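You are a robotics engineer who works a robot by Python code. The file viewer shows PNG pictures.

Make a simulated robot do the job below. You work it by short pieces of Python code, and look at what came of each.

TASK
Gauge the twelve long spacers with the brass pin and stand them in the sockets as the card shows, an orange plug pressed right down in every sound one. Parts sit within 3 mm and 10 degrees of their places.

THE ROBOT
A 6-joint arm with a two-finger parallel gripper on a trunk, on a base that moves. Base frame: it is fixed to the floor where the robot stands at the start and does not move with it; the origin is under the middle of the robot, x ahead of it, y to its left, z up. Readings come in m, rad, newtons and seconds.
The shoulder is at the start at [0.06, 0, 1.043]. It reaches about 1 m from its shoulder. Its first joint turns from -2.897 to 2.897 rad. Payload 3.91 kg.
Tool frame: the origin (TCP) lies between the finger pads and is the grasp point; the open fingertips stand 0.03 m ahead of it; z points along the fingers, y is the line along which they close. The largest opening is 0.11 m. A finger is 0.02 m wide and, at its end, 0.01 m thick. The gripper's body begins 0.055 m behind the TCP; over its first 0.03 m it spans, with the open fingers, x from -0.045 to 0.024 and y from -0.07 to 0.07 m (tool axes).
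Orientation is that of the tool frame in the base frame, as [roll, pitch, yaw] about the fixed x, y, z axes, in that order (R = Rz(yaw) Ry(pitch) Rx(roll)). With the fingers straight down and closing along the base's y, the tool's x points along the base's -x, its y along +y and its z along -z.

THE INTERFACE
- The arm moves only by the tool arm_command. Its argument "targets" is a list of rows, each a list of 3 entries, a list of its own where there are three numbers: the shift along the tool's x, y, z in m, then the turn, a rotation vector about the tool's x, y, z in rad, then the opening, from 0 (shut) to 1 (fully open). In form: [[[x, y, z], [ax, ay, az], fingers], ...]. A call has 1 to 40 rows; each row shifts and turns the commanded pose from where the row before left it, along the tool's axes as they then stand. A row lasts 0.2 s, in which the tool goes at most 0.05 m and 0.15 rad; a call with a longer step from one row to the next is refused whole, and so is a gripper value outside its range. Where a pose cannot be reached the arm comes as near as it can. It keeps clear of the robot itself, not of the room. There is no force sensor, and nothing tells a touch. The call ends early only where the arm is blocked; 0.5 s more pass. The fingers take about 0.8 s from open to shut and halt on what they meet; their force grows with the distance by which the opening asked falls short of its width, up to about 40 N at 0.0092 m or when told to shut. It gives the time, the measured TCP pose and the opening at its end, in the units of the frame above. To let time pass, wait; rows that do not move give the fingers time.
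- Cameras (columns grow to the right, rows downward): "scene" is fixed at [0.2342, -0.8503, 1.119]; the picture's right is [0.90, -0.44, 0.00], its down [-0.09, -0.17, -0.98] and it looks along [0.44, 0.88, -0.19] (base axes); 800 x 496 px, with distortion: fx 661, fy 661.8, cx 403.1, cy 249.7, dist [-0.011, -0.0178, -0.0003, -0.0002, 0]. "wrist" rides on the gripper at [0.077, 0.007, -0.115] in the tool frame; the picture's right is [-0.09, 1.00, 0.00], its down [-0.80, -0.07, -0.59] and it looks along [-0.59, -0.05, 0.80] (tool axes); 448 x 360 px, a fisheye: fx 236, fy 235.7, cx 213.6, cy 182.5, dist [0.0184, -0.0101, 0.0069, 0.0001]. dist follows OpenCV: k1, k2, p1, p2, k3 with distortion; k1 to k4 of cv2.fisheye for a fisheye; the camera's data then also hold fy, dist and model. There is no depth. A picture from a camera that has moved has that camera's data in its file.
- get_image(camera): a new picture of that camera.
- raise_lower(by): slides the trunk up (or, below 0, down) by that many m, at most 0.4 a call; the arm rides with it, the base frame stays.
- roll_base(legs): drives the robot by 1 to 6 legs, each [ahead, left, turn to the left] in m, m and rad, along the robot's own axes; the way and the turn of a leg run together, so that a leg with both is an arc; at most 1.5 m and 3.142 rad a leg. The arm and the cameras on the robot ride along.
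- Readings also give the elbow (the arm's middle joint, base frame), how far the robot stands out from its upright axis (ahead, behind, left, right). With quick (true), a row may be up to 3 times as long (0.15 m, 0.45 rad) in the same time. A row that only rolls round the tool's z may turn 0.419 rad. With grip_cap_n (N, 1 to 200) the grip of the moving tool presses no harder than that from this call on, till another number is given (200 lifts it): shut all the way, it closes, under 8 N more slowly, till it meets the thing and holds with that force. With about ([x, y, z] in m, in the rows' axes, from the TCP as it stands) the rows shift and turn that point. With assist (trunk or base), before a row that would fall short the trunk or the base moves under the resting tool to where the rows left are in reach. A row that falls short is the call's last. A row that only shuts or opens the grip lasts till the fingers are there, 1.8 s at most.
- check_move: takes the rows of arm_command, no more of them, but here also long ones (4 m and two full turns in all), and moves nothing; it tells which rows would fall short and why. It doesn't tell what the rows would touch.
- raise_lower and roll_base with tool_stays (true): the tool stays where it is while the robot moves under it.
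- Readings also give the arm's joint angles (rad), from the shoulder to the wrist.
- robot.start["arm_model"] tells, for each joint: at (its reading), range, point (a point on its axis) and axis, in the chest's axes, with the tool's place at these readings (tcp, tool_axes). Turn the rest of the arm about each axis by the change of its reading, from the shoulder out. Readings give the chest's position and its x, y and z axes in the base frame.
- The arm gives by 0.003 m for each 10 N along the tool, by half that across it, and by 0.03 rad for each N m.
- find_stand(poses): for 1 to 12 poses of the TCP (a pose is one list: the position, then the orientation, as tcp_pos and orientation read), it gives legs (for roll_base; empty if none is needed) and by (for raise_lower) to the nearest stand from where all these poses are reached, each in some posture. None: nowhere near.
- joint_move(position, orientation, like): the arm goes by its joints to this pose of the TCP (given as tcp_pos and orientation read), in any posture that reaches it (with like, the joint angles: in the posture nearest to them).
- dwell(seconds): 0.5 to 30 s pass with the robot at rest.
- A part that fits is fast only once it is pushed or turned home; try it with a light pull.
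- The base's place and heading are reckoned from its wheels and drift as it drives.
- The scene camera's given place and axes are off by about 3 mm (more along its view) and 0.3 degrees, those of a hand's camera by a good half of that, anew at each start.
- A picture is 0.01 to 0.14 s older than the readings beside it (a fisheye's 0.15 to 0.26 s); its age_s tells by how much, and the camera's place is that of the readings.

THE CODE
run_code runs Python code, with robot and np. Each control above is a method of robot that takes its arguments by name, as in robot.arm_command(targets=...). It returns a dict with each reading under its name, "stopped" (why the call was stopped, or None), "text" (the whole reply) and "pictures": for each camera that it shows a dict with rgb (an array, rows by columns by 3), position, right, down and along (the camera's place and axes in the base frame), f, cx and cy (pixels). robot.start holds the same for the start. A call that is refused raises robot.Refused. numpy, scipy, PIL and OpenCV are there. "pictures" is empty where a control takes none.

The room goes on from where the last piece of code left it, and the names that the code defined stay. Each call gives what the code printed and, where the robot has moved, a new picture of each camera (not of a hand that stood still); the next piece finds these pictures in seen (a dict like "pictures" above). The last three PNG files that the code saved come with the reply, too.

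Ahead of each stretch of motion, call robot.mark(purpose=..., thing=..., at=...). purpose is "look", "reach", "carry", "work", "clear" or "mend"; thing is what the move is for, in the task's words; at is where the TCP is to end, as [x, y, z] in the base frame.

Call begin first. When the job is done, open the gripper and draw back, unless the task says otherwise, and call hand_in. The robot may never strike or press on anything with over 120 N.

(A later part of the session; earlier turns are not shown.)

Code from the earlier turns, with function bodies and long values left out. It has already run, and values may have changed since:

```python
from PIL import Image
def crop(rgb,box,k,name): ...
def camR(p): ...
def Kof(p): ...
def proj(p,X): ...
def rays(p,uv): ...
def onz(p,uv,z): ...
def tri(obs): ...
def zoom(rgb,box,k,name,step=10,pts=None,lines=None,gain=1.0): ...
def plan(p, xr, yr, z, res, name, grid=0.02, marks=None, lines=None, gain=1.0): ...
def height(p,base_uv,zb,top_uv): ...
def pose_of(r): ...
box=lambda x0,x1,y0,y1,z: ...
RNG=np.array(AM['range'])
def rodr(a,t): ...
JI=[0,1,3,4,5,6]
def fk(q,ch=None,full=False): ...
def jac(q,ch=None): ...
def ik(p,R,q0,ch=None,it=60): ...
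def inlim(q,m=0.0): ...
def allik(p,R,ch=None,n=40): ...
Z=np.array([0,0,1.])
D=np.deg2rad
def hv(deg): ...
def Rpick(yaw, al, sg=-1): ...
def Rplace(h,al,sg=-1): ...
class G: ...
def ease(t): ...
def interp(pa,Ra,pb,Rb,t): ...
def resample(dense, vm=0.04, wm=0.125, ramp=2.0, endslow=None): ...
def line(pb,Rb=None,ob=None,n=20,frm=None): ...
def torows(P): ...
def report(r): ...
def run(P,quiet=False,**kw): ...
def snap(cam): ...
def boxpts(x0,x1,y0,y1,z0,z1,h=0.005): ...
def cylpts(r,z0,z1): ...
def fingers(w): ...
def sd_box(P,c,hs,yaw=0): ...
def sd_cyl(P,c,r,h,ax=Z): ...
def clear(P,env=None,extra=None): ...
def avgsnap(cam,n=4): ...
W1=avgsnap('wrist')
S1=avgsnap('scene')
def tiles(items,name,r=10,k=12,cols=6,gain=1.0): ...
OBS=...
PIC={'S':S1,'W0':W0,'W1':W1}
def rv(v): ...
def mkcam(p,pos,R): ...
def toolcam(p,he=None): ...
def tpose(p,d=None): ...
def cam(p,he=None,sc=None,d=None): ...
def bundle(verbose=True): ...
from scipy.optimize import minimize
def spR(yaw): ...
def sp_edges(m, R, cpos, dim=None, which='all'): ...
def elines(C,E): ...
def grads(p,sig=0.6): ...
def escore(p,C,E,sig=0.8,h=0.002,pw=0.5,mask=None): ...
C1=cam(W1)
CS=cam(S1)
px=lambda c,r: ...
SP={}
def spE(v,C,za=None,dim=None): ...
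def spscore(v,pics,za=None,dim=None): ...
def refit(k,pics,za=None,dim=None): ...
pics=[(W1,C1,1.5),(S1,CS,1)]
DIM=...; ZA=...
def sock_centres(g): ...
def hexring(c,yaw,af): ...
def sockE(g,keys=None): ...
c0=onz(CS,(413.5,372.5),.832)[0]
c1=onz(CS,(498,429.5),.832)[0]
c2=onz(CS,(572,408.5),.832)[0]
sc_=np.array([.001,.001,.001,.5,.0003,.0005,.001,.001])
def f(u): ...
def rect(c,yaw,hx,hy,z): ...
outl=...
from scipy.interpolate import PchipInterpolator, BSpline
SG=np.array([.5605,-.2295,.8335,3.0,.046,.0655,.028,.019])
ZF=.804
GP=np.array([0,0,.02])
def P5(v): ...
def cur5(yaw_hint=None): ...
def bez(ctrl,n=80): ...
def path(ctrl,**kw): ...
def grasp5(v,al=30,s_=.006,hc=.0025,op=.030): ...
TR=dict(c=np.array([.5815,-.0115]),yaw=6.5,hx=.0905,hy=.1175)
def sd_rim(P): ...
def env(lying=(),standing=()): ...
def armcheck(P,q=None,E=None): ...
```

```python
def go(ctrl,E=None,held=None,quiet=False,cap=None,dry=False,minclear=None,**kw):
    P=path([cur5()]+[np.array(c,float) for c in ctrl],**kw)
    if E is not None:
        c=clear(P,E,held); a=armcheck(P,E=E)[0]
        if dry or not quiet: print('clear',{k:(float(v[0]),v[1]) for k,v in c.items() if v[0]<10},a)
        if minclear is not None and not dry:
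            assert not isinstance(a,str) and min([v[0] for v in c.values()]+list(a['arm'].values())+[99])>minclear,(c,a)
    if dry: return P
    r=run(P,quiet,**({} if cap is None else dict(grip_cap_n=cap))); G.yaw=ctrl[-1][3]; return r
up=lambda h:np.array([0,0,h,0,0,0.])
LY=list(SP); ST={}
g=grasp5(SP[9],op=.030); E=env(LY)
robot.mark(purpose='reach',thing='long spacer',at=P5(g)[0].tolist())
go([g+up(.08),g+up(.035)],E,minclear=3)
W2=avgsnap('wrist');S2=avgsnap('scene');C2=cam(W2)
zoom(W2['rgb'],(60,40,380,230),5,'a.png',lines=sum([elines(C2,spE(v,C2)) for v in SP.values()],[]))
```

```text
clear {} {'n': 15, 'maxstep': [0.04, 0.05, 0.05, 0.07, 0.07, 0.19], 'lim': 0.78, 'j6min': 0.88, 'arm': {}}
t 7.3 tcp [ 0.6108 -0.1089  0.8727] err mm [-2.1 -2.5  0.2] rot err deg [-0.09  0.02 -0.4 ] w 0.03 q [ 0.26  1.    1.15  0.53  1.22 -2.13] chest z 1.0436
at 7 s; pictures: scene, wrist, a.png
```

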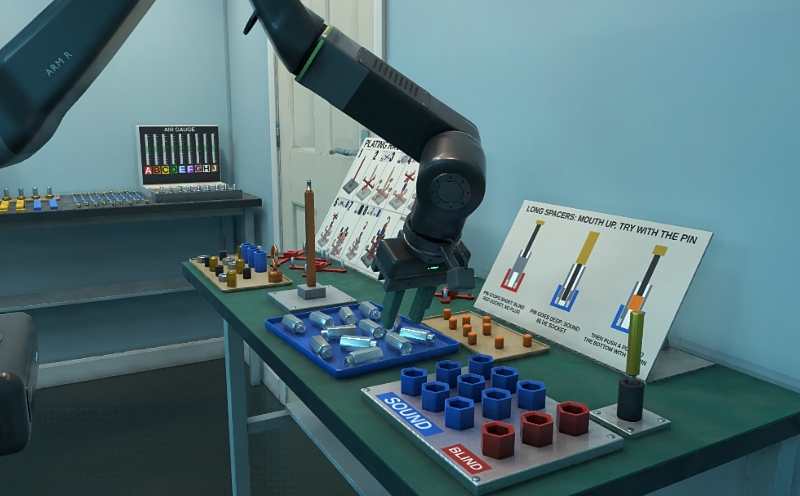

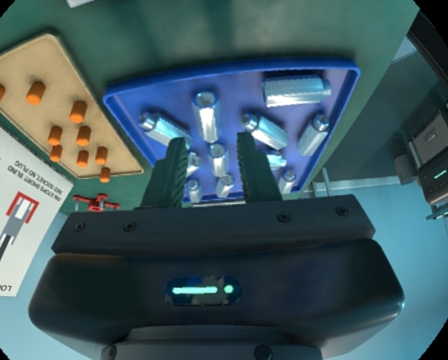

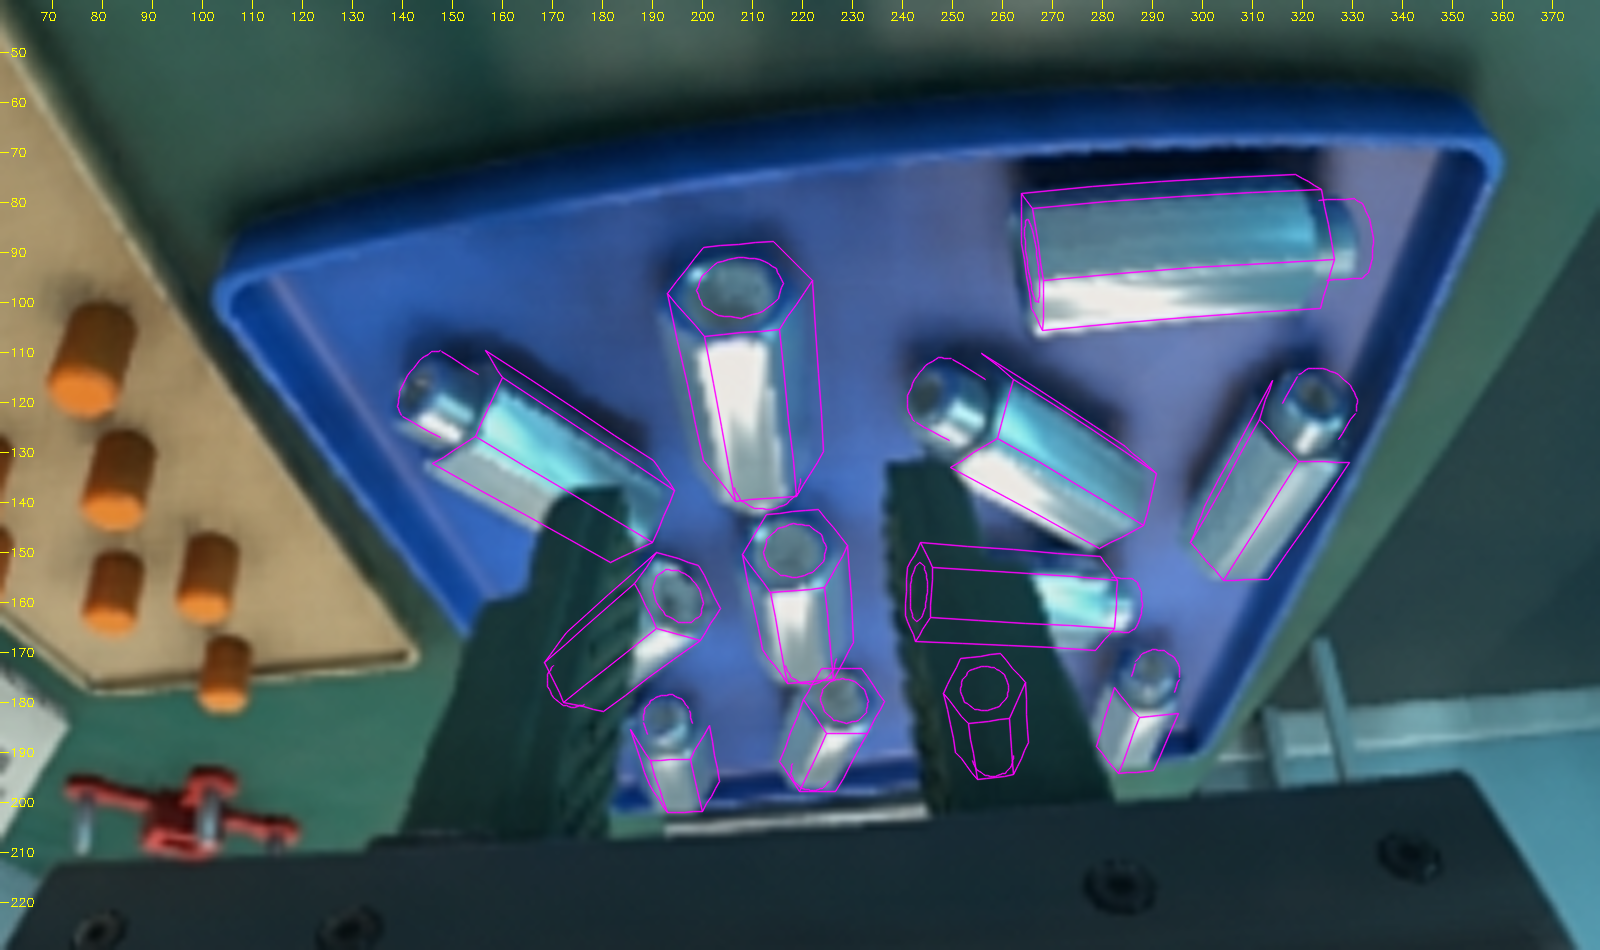

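```python
PIC['W2']=W2
for k in range(1,7): print(k,proj(C2,G.X['g%d'%k]))
tiles([(W2['rgb'],proj(C2,G.X['g%d'%k])[0],'g%d'%k) for k in range(1,7)]+[(W2['rgb'],proj(toolcam(W2),x)[0],'f') for x in((.01,-.015,.03),(.01,.015,.03))]+[(S2['rgb'],proj(cam(S2),G.cp+G.cR@np.array(x))[0],'fs') for x in((.01,-.015,.03),(.01,.015,.03),(.01,-.025,.03),(.01,.025,.03))],'a.png',r=12,k=10,gain=1.5)
zoom(W2['rgb'],(185,80,235,160),12,'b.png',step=5)
L=[proj(cam(S2),G.cp+np.array(b)@G.cR.T) for b in [box(-.024,.024,-.055,.055,-.06),box(-.01,.01,.015,.025,.03),box(-.01,.01,-.025,-.015,.03)]]
_,_,pts,axs=fk(ik(G.cp,G.cR,G.last['joint angles'])[0],full=True); w=pts[4]; e=pts[3]; w5=e+axs[3]*((w-e)@axs[3])
zoom(S2['rgb'],(280,20,500,350),4,'c.png',lines=L+[proj(cam(S2),[e,w5,G.cp-G.cR[:,2]*.205])],gain=1.6)
```

```text
1 [[105.1927 178.0522]]
2 [[100.8464 159.7795]]
3 [[ 82.2444 162.469 ]]
4 [[ 55.1627 156.7966]]
5 [[ 82.6679 140.4789]]
6 [[ 53.7767 139.4095]]
at 7 s; pictures: a.png, b.png, c.png
```

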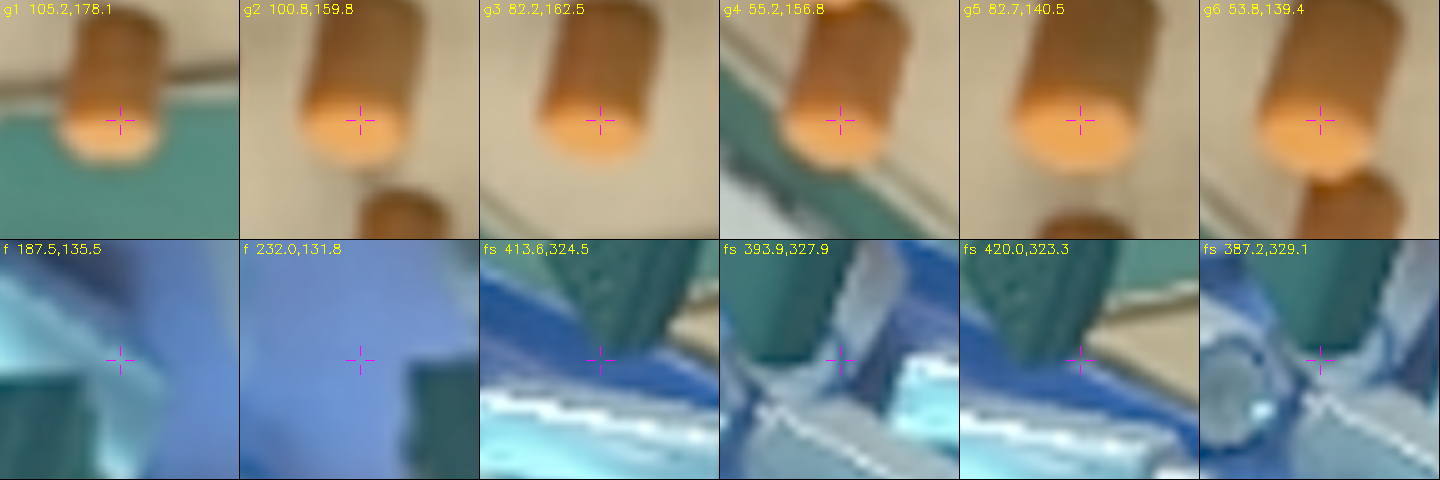

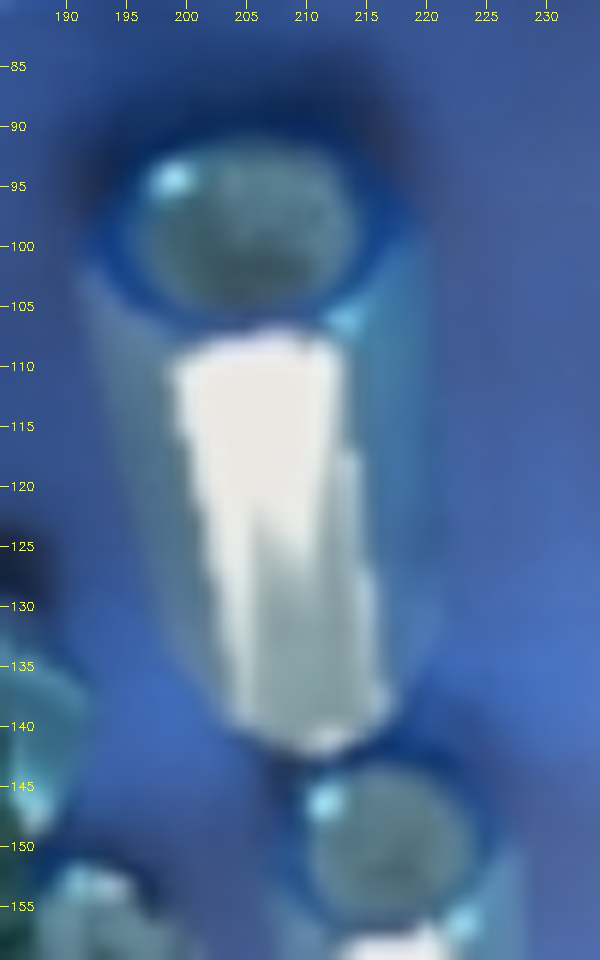

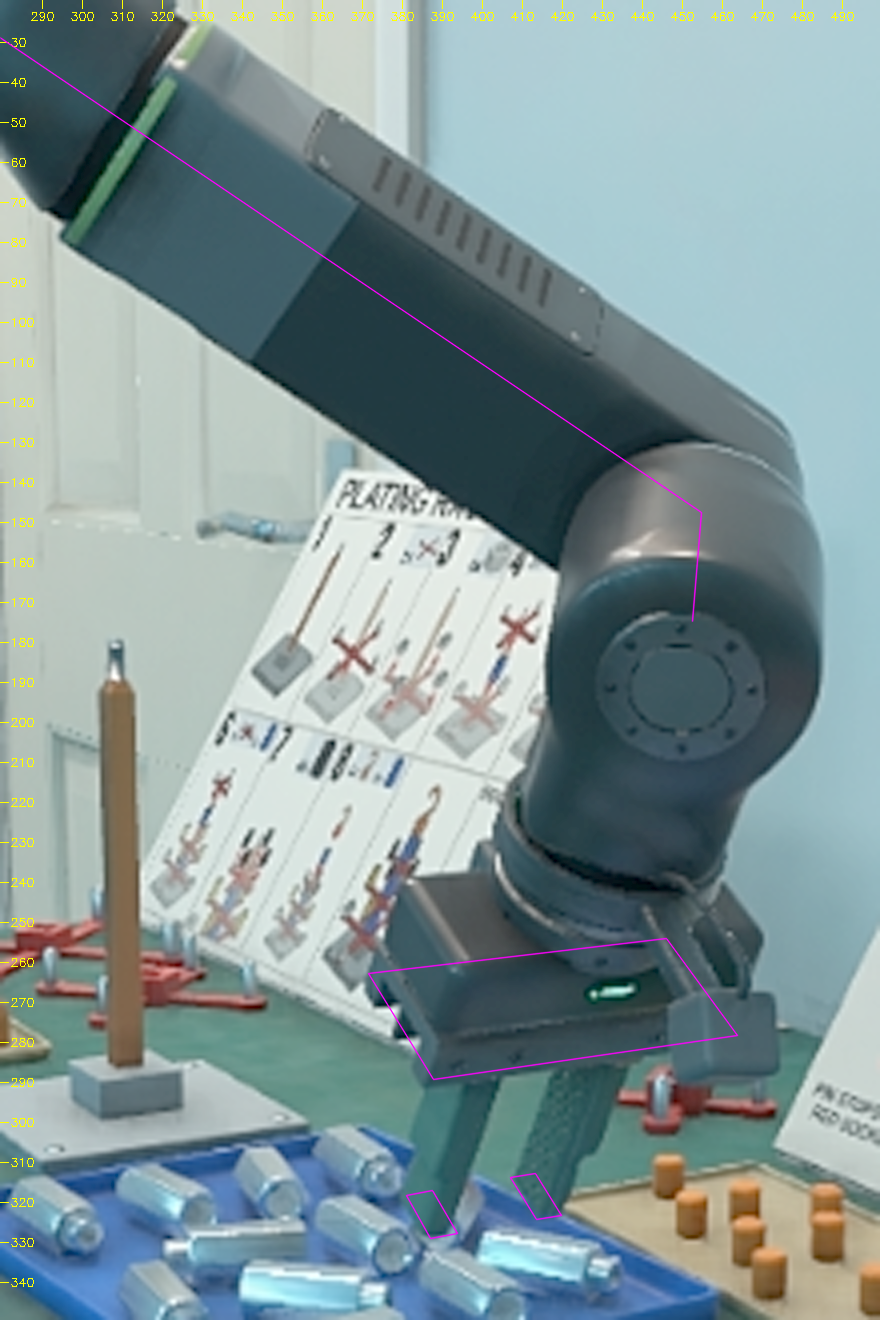

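```python
r=robot.dwell(seconds=0.5); report(r); G.last=r
W2b=avgsnap('wrist');S2b=avgsnap('scene'); print(W2b['age_s'],W2['age_s'])
Image.fromarray(np.vstack([zoom(p['rgb'],(130,80,300,170),8,None,step=10) for p in(W2,W2b)])).save('a.png')
```

```text
t 7.8 tcp [ 0.6109 -0.1089  0.8727] err mm [-2.  -2.5  0.2] rot err deg [-0.09  0.02 -0.4 ] w 0.03 q [ 0.26  1.    1.15  0.53  1.22 -2.13] chest z 1.0436 
0.23 0.218
at 8 s; pictures: scene, wrist, a.png
```

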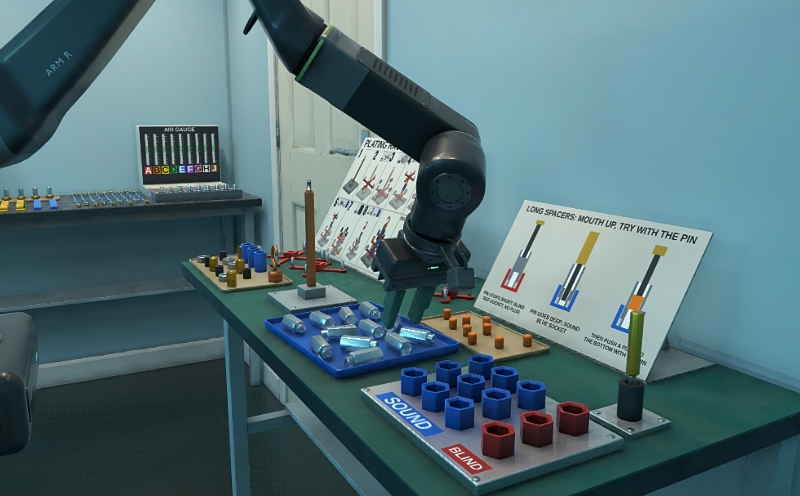

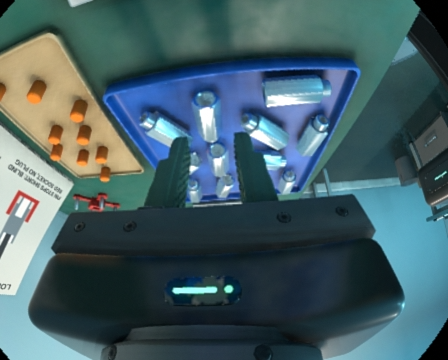

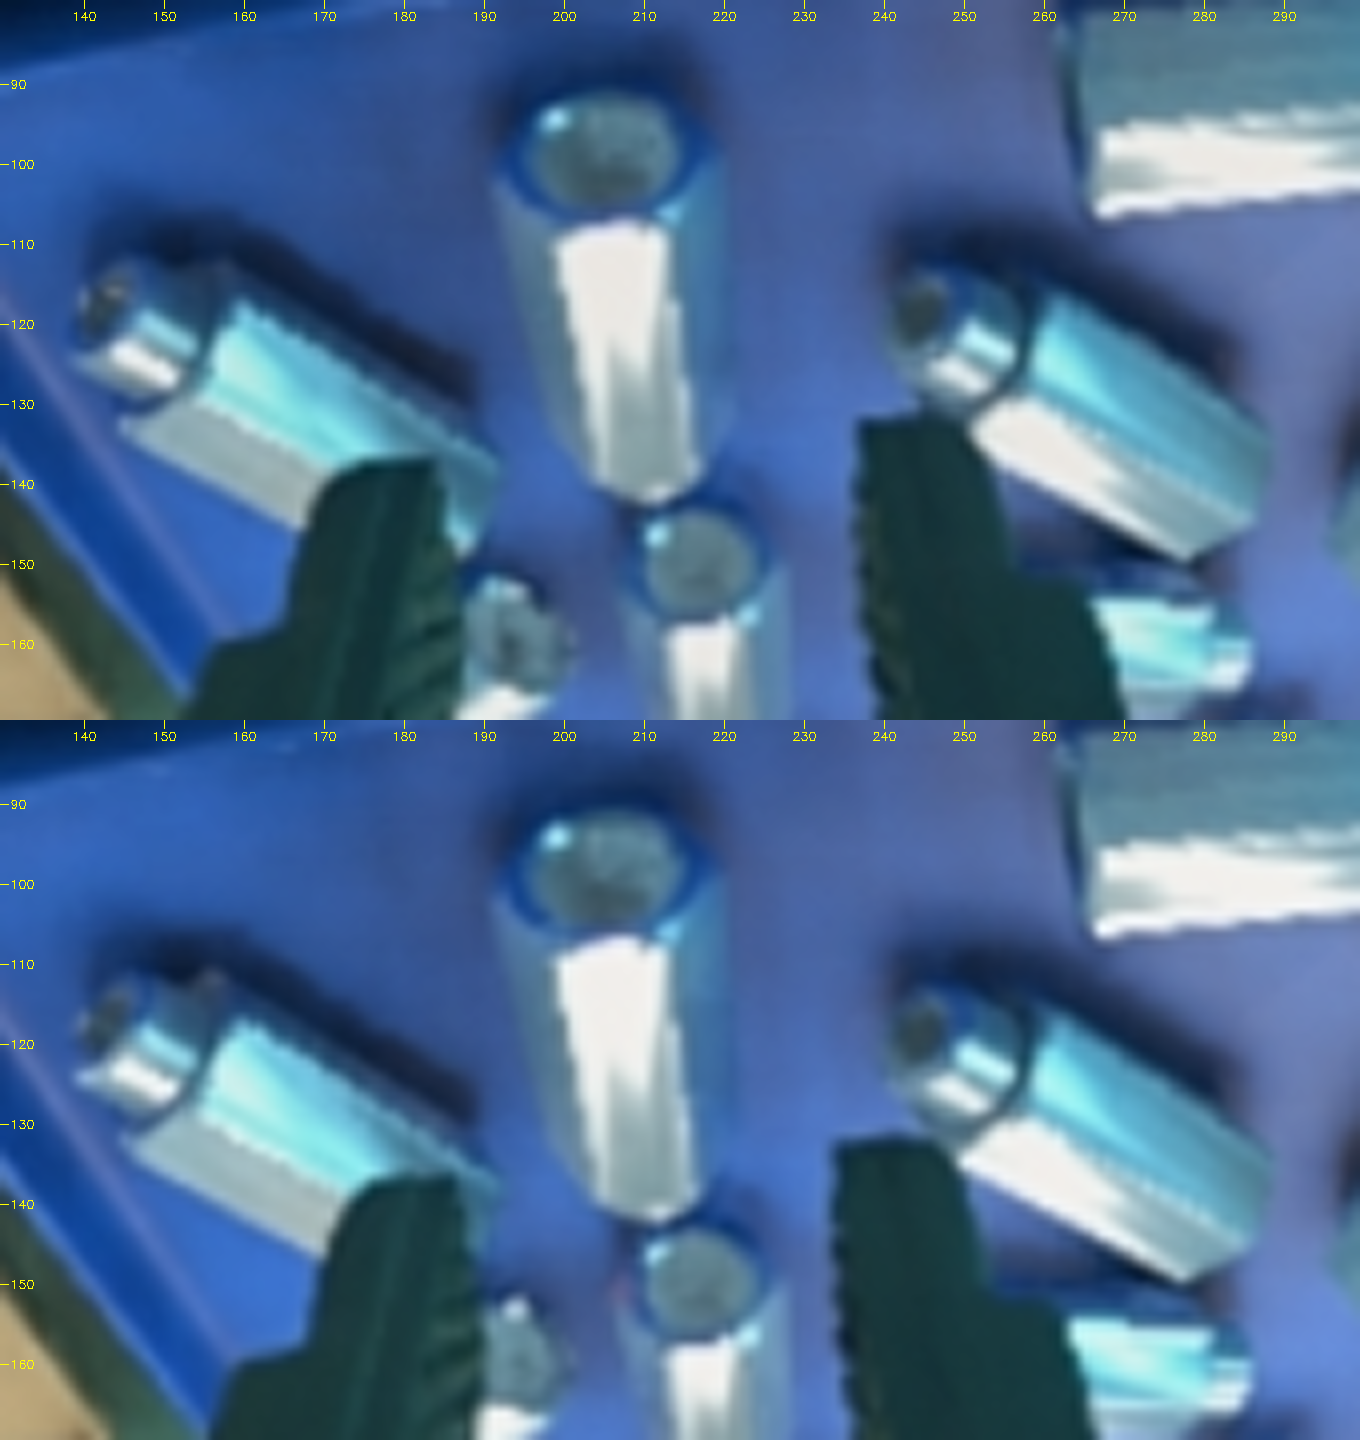

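```python
W2=W2b;S2=S2b;PIC['W2']=W2
for k,uv in zip(range(1,7),[(104.3,179.8),(100.5,161.2),(81.7,163.4),(54.6,158.3),(82.3,142.1),(53.3,141.3)]): OBS['g%d'%k]['W2']=uv
OBS['tNR']={'S':(338,369.5),'W1':(113.2,12.8),'W2':(358.5,70)}
OBS['tFR']={'S':(456.5,342.3),'W2':(103.7,99)}
TOOLW=[((.01,-.0556,.03),(131.5,142.2)),((-.01,-.0556,.03),(137.8,165)),((.01,.0556,.03),(291,129)),((-.01,.0556,.03),(289,153.5)),((.01,-.0157,.03),(186.7,136.4)),((.01,.0157,.03),(233.8,131.9))]
bundle()
C1=cam(W1);C2=cam(W2);CS=cam(S1)
pics=[(W1,C1,1.5),(S1,CS,1),(W2,C2,1.5)]
for za in (.811,.812,.813,.814):
    t=0
    for k in (9,3,4,12,2,8): v=refit(k,pics,za); t+=spscore(v,pics,za)
    print(za,t)
```

```text
rms 0.6883782878291483 he [-0.551   1.5823  0.1569 -0.9287 -5.4737  0.2812] sd [0.5464 0.4756 0.6033 2.036  2.5552 1.9572] 
sc [ 7.5586 -1.3392 -5.158  -5.1866 -3.194   3.6661]
W0 [ 0.4068  0.0553  0.1567  0.4219 -2.4597  0.5731]
W1 [-0.0552  0.1882 -0.0408 -0.2075 -0.333   1.09  ]
W2 [-0.4463 -0.225  -0.0463 -0.7195  1.0811 -0.8067]
sA [0.5324 0.2468 0.8122] [0.8 0.9 0.9] {'S': [-0.2, 0.2], 'W0': [-0.1, 0.1], 'W1': [0.1, 0.1]}
sB [0.5365 0.1477 0.8122] [0.7 0.8 0.8] {'S': [0.3, -0.1], 'W0': [0.2, 0.0], 'W1': [0.0, -0.3]}
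sC [0.6359 0.1524 0.8126] [0.8 0.9 0.9] {'S': [0.2, -0.0], 'W0': [-0.0, -0.1], 'W1': [0.1, -0.1]}
sD [0.6319 0.2517 0.812 ] [0.9 1.  1. ] {'S': [-0.6, 0.1], 'W0': [0.1, 0.3], 'W1': [-0.3, 0.2]}
pNL [ 0.5142 -0.2052  0.8121] [0.8 0.9 0.9] {'S': [0.1, -0.0], 'W0': [0.1, 0.1], 'W1': [-0.0, -0.2]}
pFL [ 0.6733 -0.1977  0.8132] [2.3 2.8 4. ] {'W0': [-0.1, -0.1], 'W1': [0.0, 0.1]}
hNL [ 0.7181 -0.3543  0.8061] [1.1 1.2 1.2] {'S': [-0.1, 0.1], 'W1': [-0.1, 0.3]}
g1 [0.7412 0.0084 0.8193] [0.8 0.9 0.9] {'S': [-0.0, -0.2], 'W1': [-0.0, 0.3], 'W2': [0.2, -0.3]}
g2 [ 0.7256 -0.0358  0.8193] [0.7 0.8 0.8] {'S': [-0.1, -0.1], 'W1': [0.1, -0.1], 'W2': [-0.2, -0.0]}
g3 [ 0.7498 -0.034   0.8191] [0.8 0.8 0.9] {'S': [-0.1, 0.2], 'W1': [-0.0, -0.0], 'W2': [-0.1, 0.2]}
g4 [ 0.7754 -0.051   0.8195] [0.9 0.9 0.9] {'S': [0.1, -0.1], 'W1': [0.1, -0.2], 'W2': [0.0, 0.0]}
g5 [ 0.7271 -0.0732  0.8196] [0.7 0.8 0.8] {'S': [-0.1, -0.1], 'W1': [0.1, -0.3], 'W2': [-0.2, -0.0]}
g6 [ 0.7562 -0.0806  0.8195] [0.8 0.8 0.8] {'S': [-0.2, 0.0], 'W1': [-0.0, 0.2], 'W2': [-0.1, -0.1]}
tNR [ 0.5055 -0.1384  0.8132] [0.7 0.7 0.7] {'S': [-0.0, 0.0], 'W1': [0.1, 0.2], 'W2': [0.1, 0.0]}
tFR [ 0.6877 -0.1153  0.8132] [1.  1.3 1.2] {'S': [1.2, -0.0], 'W2': [0.4, 0.1]}
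[[-0.1, -0.4], [0.5, 0.4], [-0.3, -0.3], [-0.4, 0.4], [-0.3, -0.7], [-0.9, -0.1]]
[[1.9, 0.5], [0.4, -0.1], [-1.7, -0.5], [-0.1, 0.1]]
0.811 100.27726920434102
0.812 106.76149211568752
0.813 111.1554334013489
0.814 109.9226564345271
at 8 s; pictures: none, as the robot has not moved
```

```python
ZA=.8133;ZF=.8043
for k in SP:
    SP[k]=refit(k,pics if k in (9,3,4,12,2,8,1,10,7) else pics[:2]); print(k,SP[k])
def grip(o,cap=None,quiet=False):
    return run([(G.cp,G.cR,o/.11)],quiet,**({} if cap is None else dict(grip_cap_n=cap)))
g=grasp5(SP[9],op=.030)
robot.mark(purpose='reach',thing='long spacer',at=P5(g)[0].tolist())
go([g],env([k for k in LY if k!=9]),minclear=1,vm=.02)
grip(0,30)
W3=avgsnap('wrist');S3=avgsnap('scene');C3=cam(W3)
Image.fromarray(np.hstack([zoom(W3['rgb'],(160,70,260,200),7,None,lines=l,gain=1.3) for l in (None,elines(C3,spE(SP[9],C3)))])).save('a.png')
zoom(S3['rgb'],(360,300,440,370),10,'b.png',gain=1.3)
```

```text
1 [  0.5066   0.0818 -81.7235]
2 [  0.514   -0.0298 -91.0567]
3 [   0.5723   -0.1099 -170.7058]
4 [  0.5454  -0.0472 -40.9801]
5 [  0.5798  -0.0129 169.1625]
6 [  0.5575   0.0378 101.2063]
7 [ 0.593   0.0417 81.4277]
8 [ 0.6057 -0.0323 94.0642]
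9 [ 0.6138 -0.105  93.1965]
10 [  0.6381   0.0956 -89.9708]
11 [ 0.63   -0.0157 53.5788]
12 [  0.6351  -0.0485 -54.0987]
clear {'table/fing': (3.8, 3), 'sp4/fing': (5.4, 3), 'sp12/fing': (6.8, 3)} {'n': 4, 'maxstep': [0.0, 0.02, 0.01, 0.0, 0.02, 0.01], 'lim': 0.79, 'j6min': 1.18, 'arm': {}}
t 8.9 tcp [ 0.6128 -0.1062  0.8373] err mm [-1.  -0.9 -0.5] rot err deg [-0.09  0.02 -0.1 ] w 0.03 q [ 0.26  1.06  1.14  0.54  1.18 -2.16] chest z 1.0436 
t 10.0 tcp [ 0.6127 -0.1065  0.8376] err mm [-1.1 -1.2 -0.2] rot err deg [ 0.08  0.03 -0.1 ] w 0.021 q [ 0.26  1.06  1.14  0.54  1.18 -2.16] chest z 1.0436
at 10 s; pictures: scene, wrist, a.png, b.png
```

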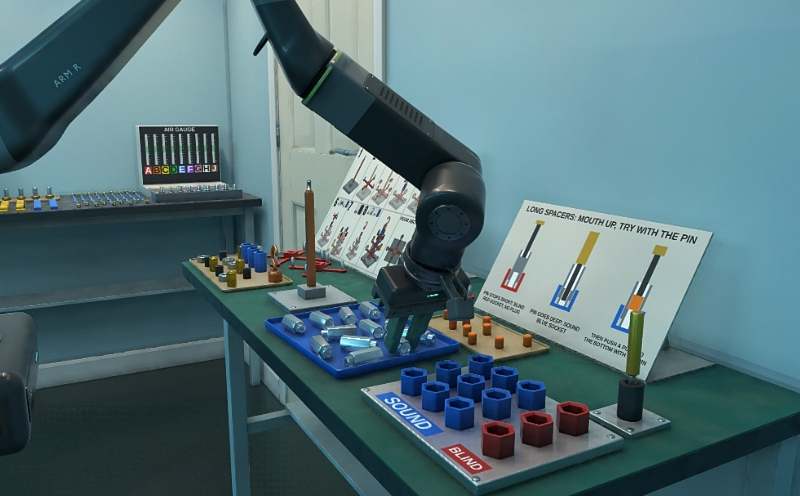

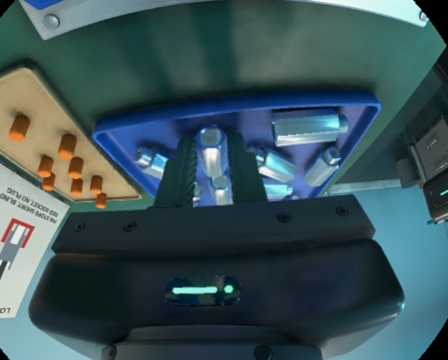

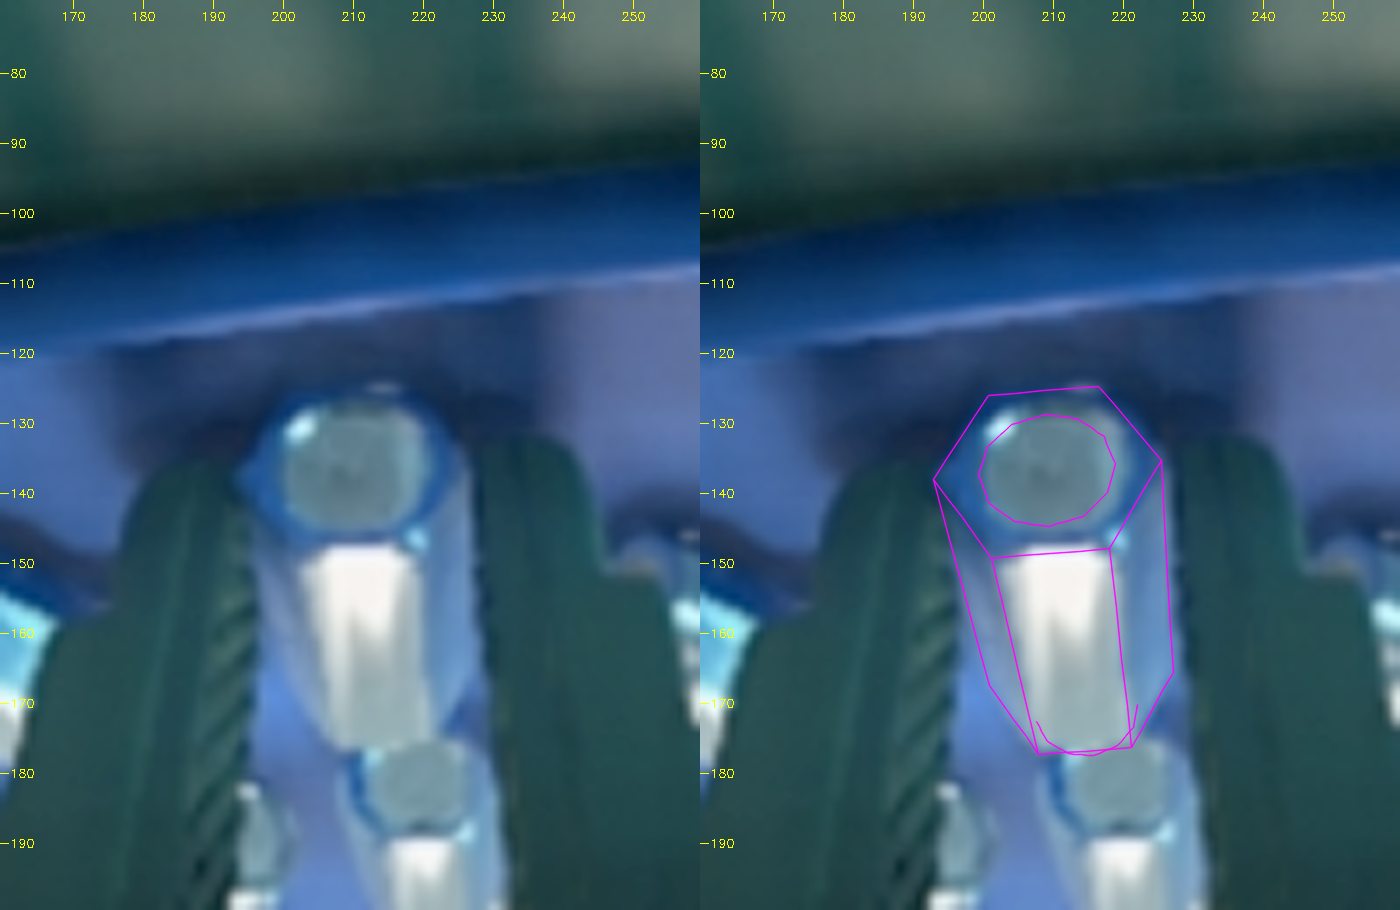

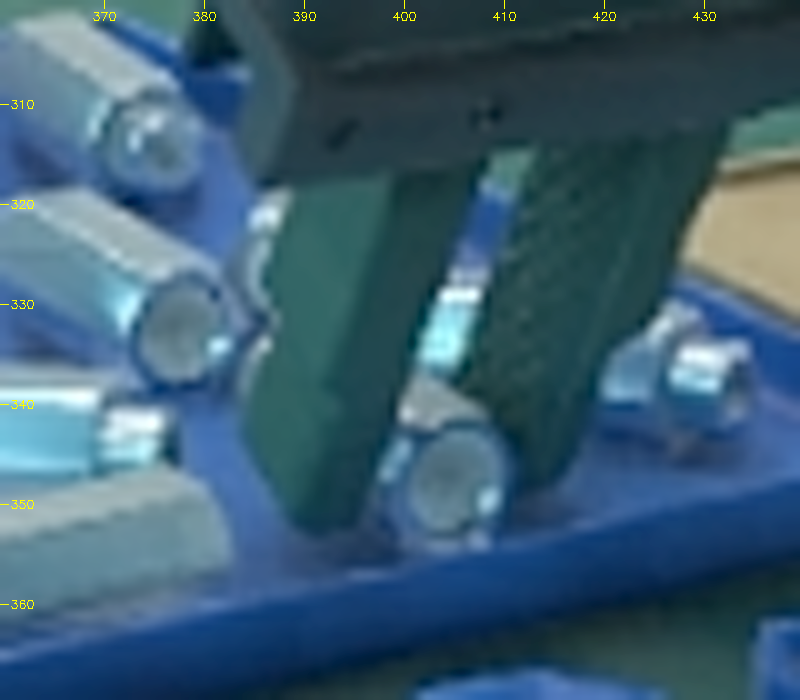

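```python
ZP=.812; LT=.05
def inhand(v):
    m=G.cR.T@(np.array([v[0],v[1],ZA])-G.cp); m[1]=0; return m,G.cR.T@spR(cur5()[3])
def heldpts(H):
    m,R=H; return np.array([m+R@np.array([r*np.cos(t),r*np.sin(t),z]) for z,r in((0,.0104),(.02,.0104),(.042,.0104),(.05,.006)) for t in np.arange(0,6.28,np.pi/6)])
def place5(H,c,dz,yaw=None):
    m,R=H; a=R[:,2]; al=np.rad2deg(np.arctan2(a[2],-a[0])); yaw=SG[3]+90 if yaw is None else yaw
    Rt=Rpick(yaw,al-90); p=np.array([c[0],c[1],ZP+LT+dz])-Rt@m
    return np.array([*(p+Rt@GP),yaw,al-90,0.])
H=inhand(SP[9]); print(H); LY.remove(9)
key=(2,2); c=sock_centres(SG)[key]; h5=place5(H,c,.031); g=cur5(); print(g,h5)
mid=(g+h5)/2; mid[2]=.94
robot.mark(purpose='carry',thing='long spacer to a blue socket',at=P5(place5(H,c,0))[0].tolist())
go([g+up(.07),mid,h5+up(.035),h5],env(LY),heldpts(H),dry=True)
print(robot.check_move(targets=torows(go([g+up(.07),mid,h5+up(.035),h5],dry=True)))['text'])
```

```text
(array([0.0119, 0.    , 0.0214]), array([[-0.   , -0.5  , -0.866],
       [ 1.   , -0.   , -0.   ],
       [ 0.   , -0.866,  0.5  ]]))
[ 0.6132 -0.0954  0.8205 93.1965 30.      0.    ] [  0.6568  -0.3094   0.8833  93.     -60.       0.    ]
clear {'table/held': (9.3, 0), 'sockets/held': (9.5, 15)} {'n': 16, 'maxstep': [0.02, 0.06, 0.03, 0.17, 0.04, 0.13], 'lim': 0.8, 'j6min': 0.93, 'arm': {}}
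every row is in reach
at 10 s; pictures: scene, wrist
```

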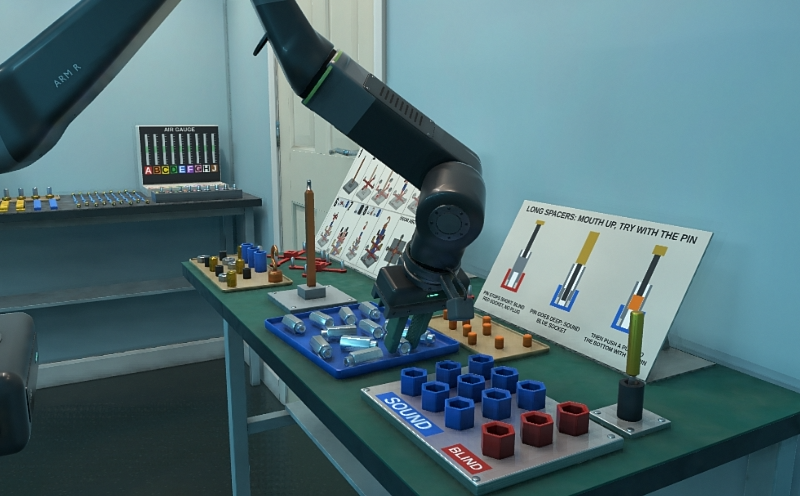

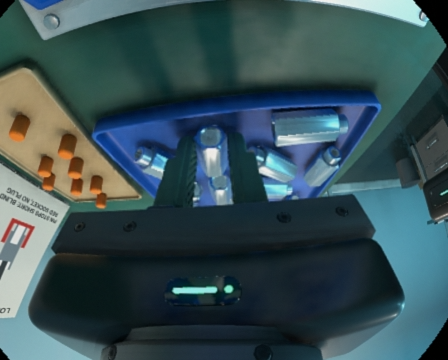

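```python
go([g+up(.07),mid,h5+up(.035),h5],env(LY),heldpts(H),minclear=3,quiet=True); report(G.last)
W4=avgsnap('wrist');S4=avgsnap('scene');C4=cam(W4);CS=cam(S4)
def heldE(H,C,p=None):
    tp,tR=tpose(p) if p is not None else (G.cp,G.cR); return sp_edges(tp+tR@H[0],tR@H[1],C['position'])
def sockE(g,keys=None,ch=.002):
    return sum([hexring(c,g[3],g[6])+hexring(c-Z*ch,g[3],g[7]) for k,c in sock_centres(g).items() if keys is None or k in keys],[])
zoom(W4['rgb'],(130,50,410,215),5.5,'a.png',lines=elines(C4,sockE(SG)+heldE(H,C4)),gain=1.2)
zoom(W4['rgb'],(130,50,410,215),5.5,'b.png',gain=1.2)
Image.fromarray(np.hstack([zoom(S4['rgb'],(480,300,570,420),8,None,lines=l,gain=1.3) for l in (None,elines(CS,sockE(SG)+heldE(H,CS)))])).save('c.png')
```

```text
t 13.7 tcp [ 0.6547 -0.2948  0.8939] err mm [-1.2 -2.7  0.6] rot err deg [0.12 0.14 0.08] w 0.021 q [ 0.18  1.12  1.37 -1.4   1.03 -0.77] chest z 1.0436
at 14 s; pictures: scene, wrist, a.png, b.png, c.png
```

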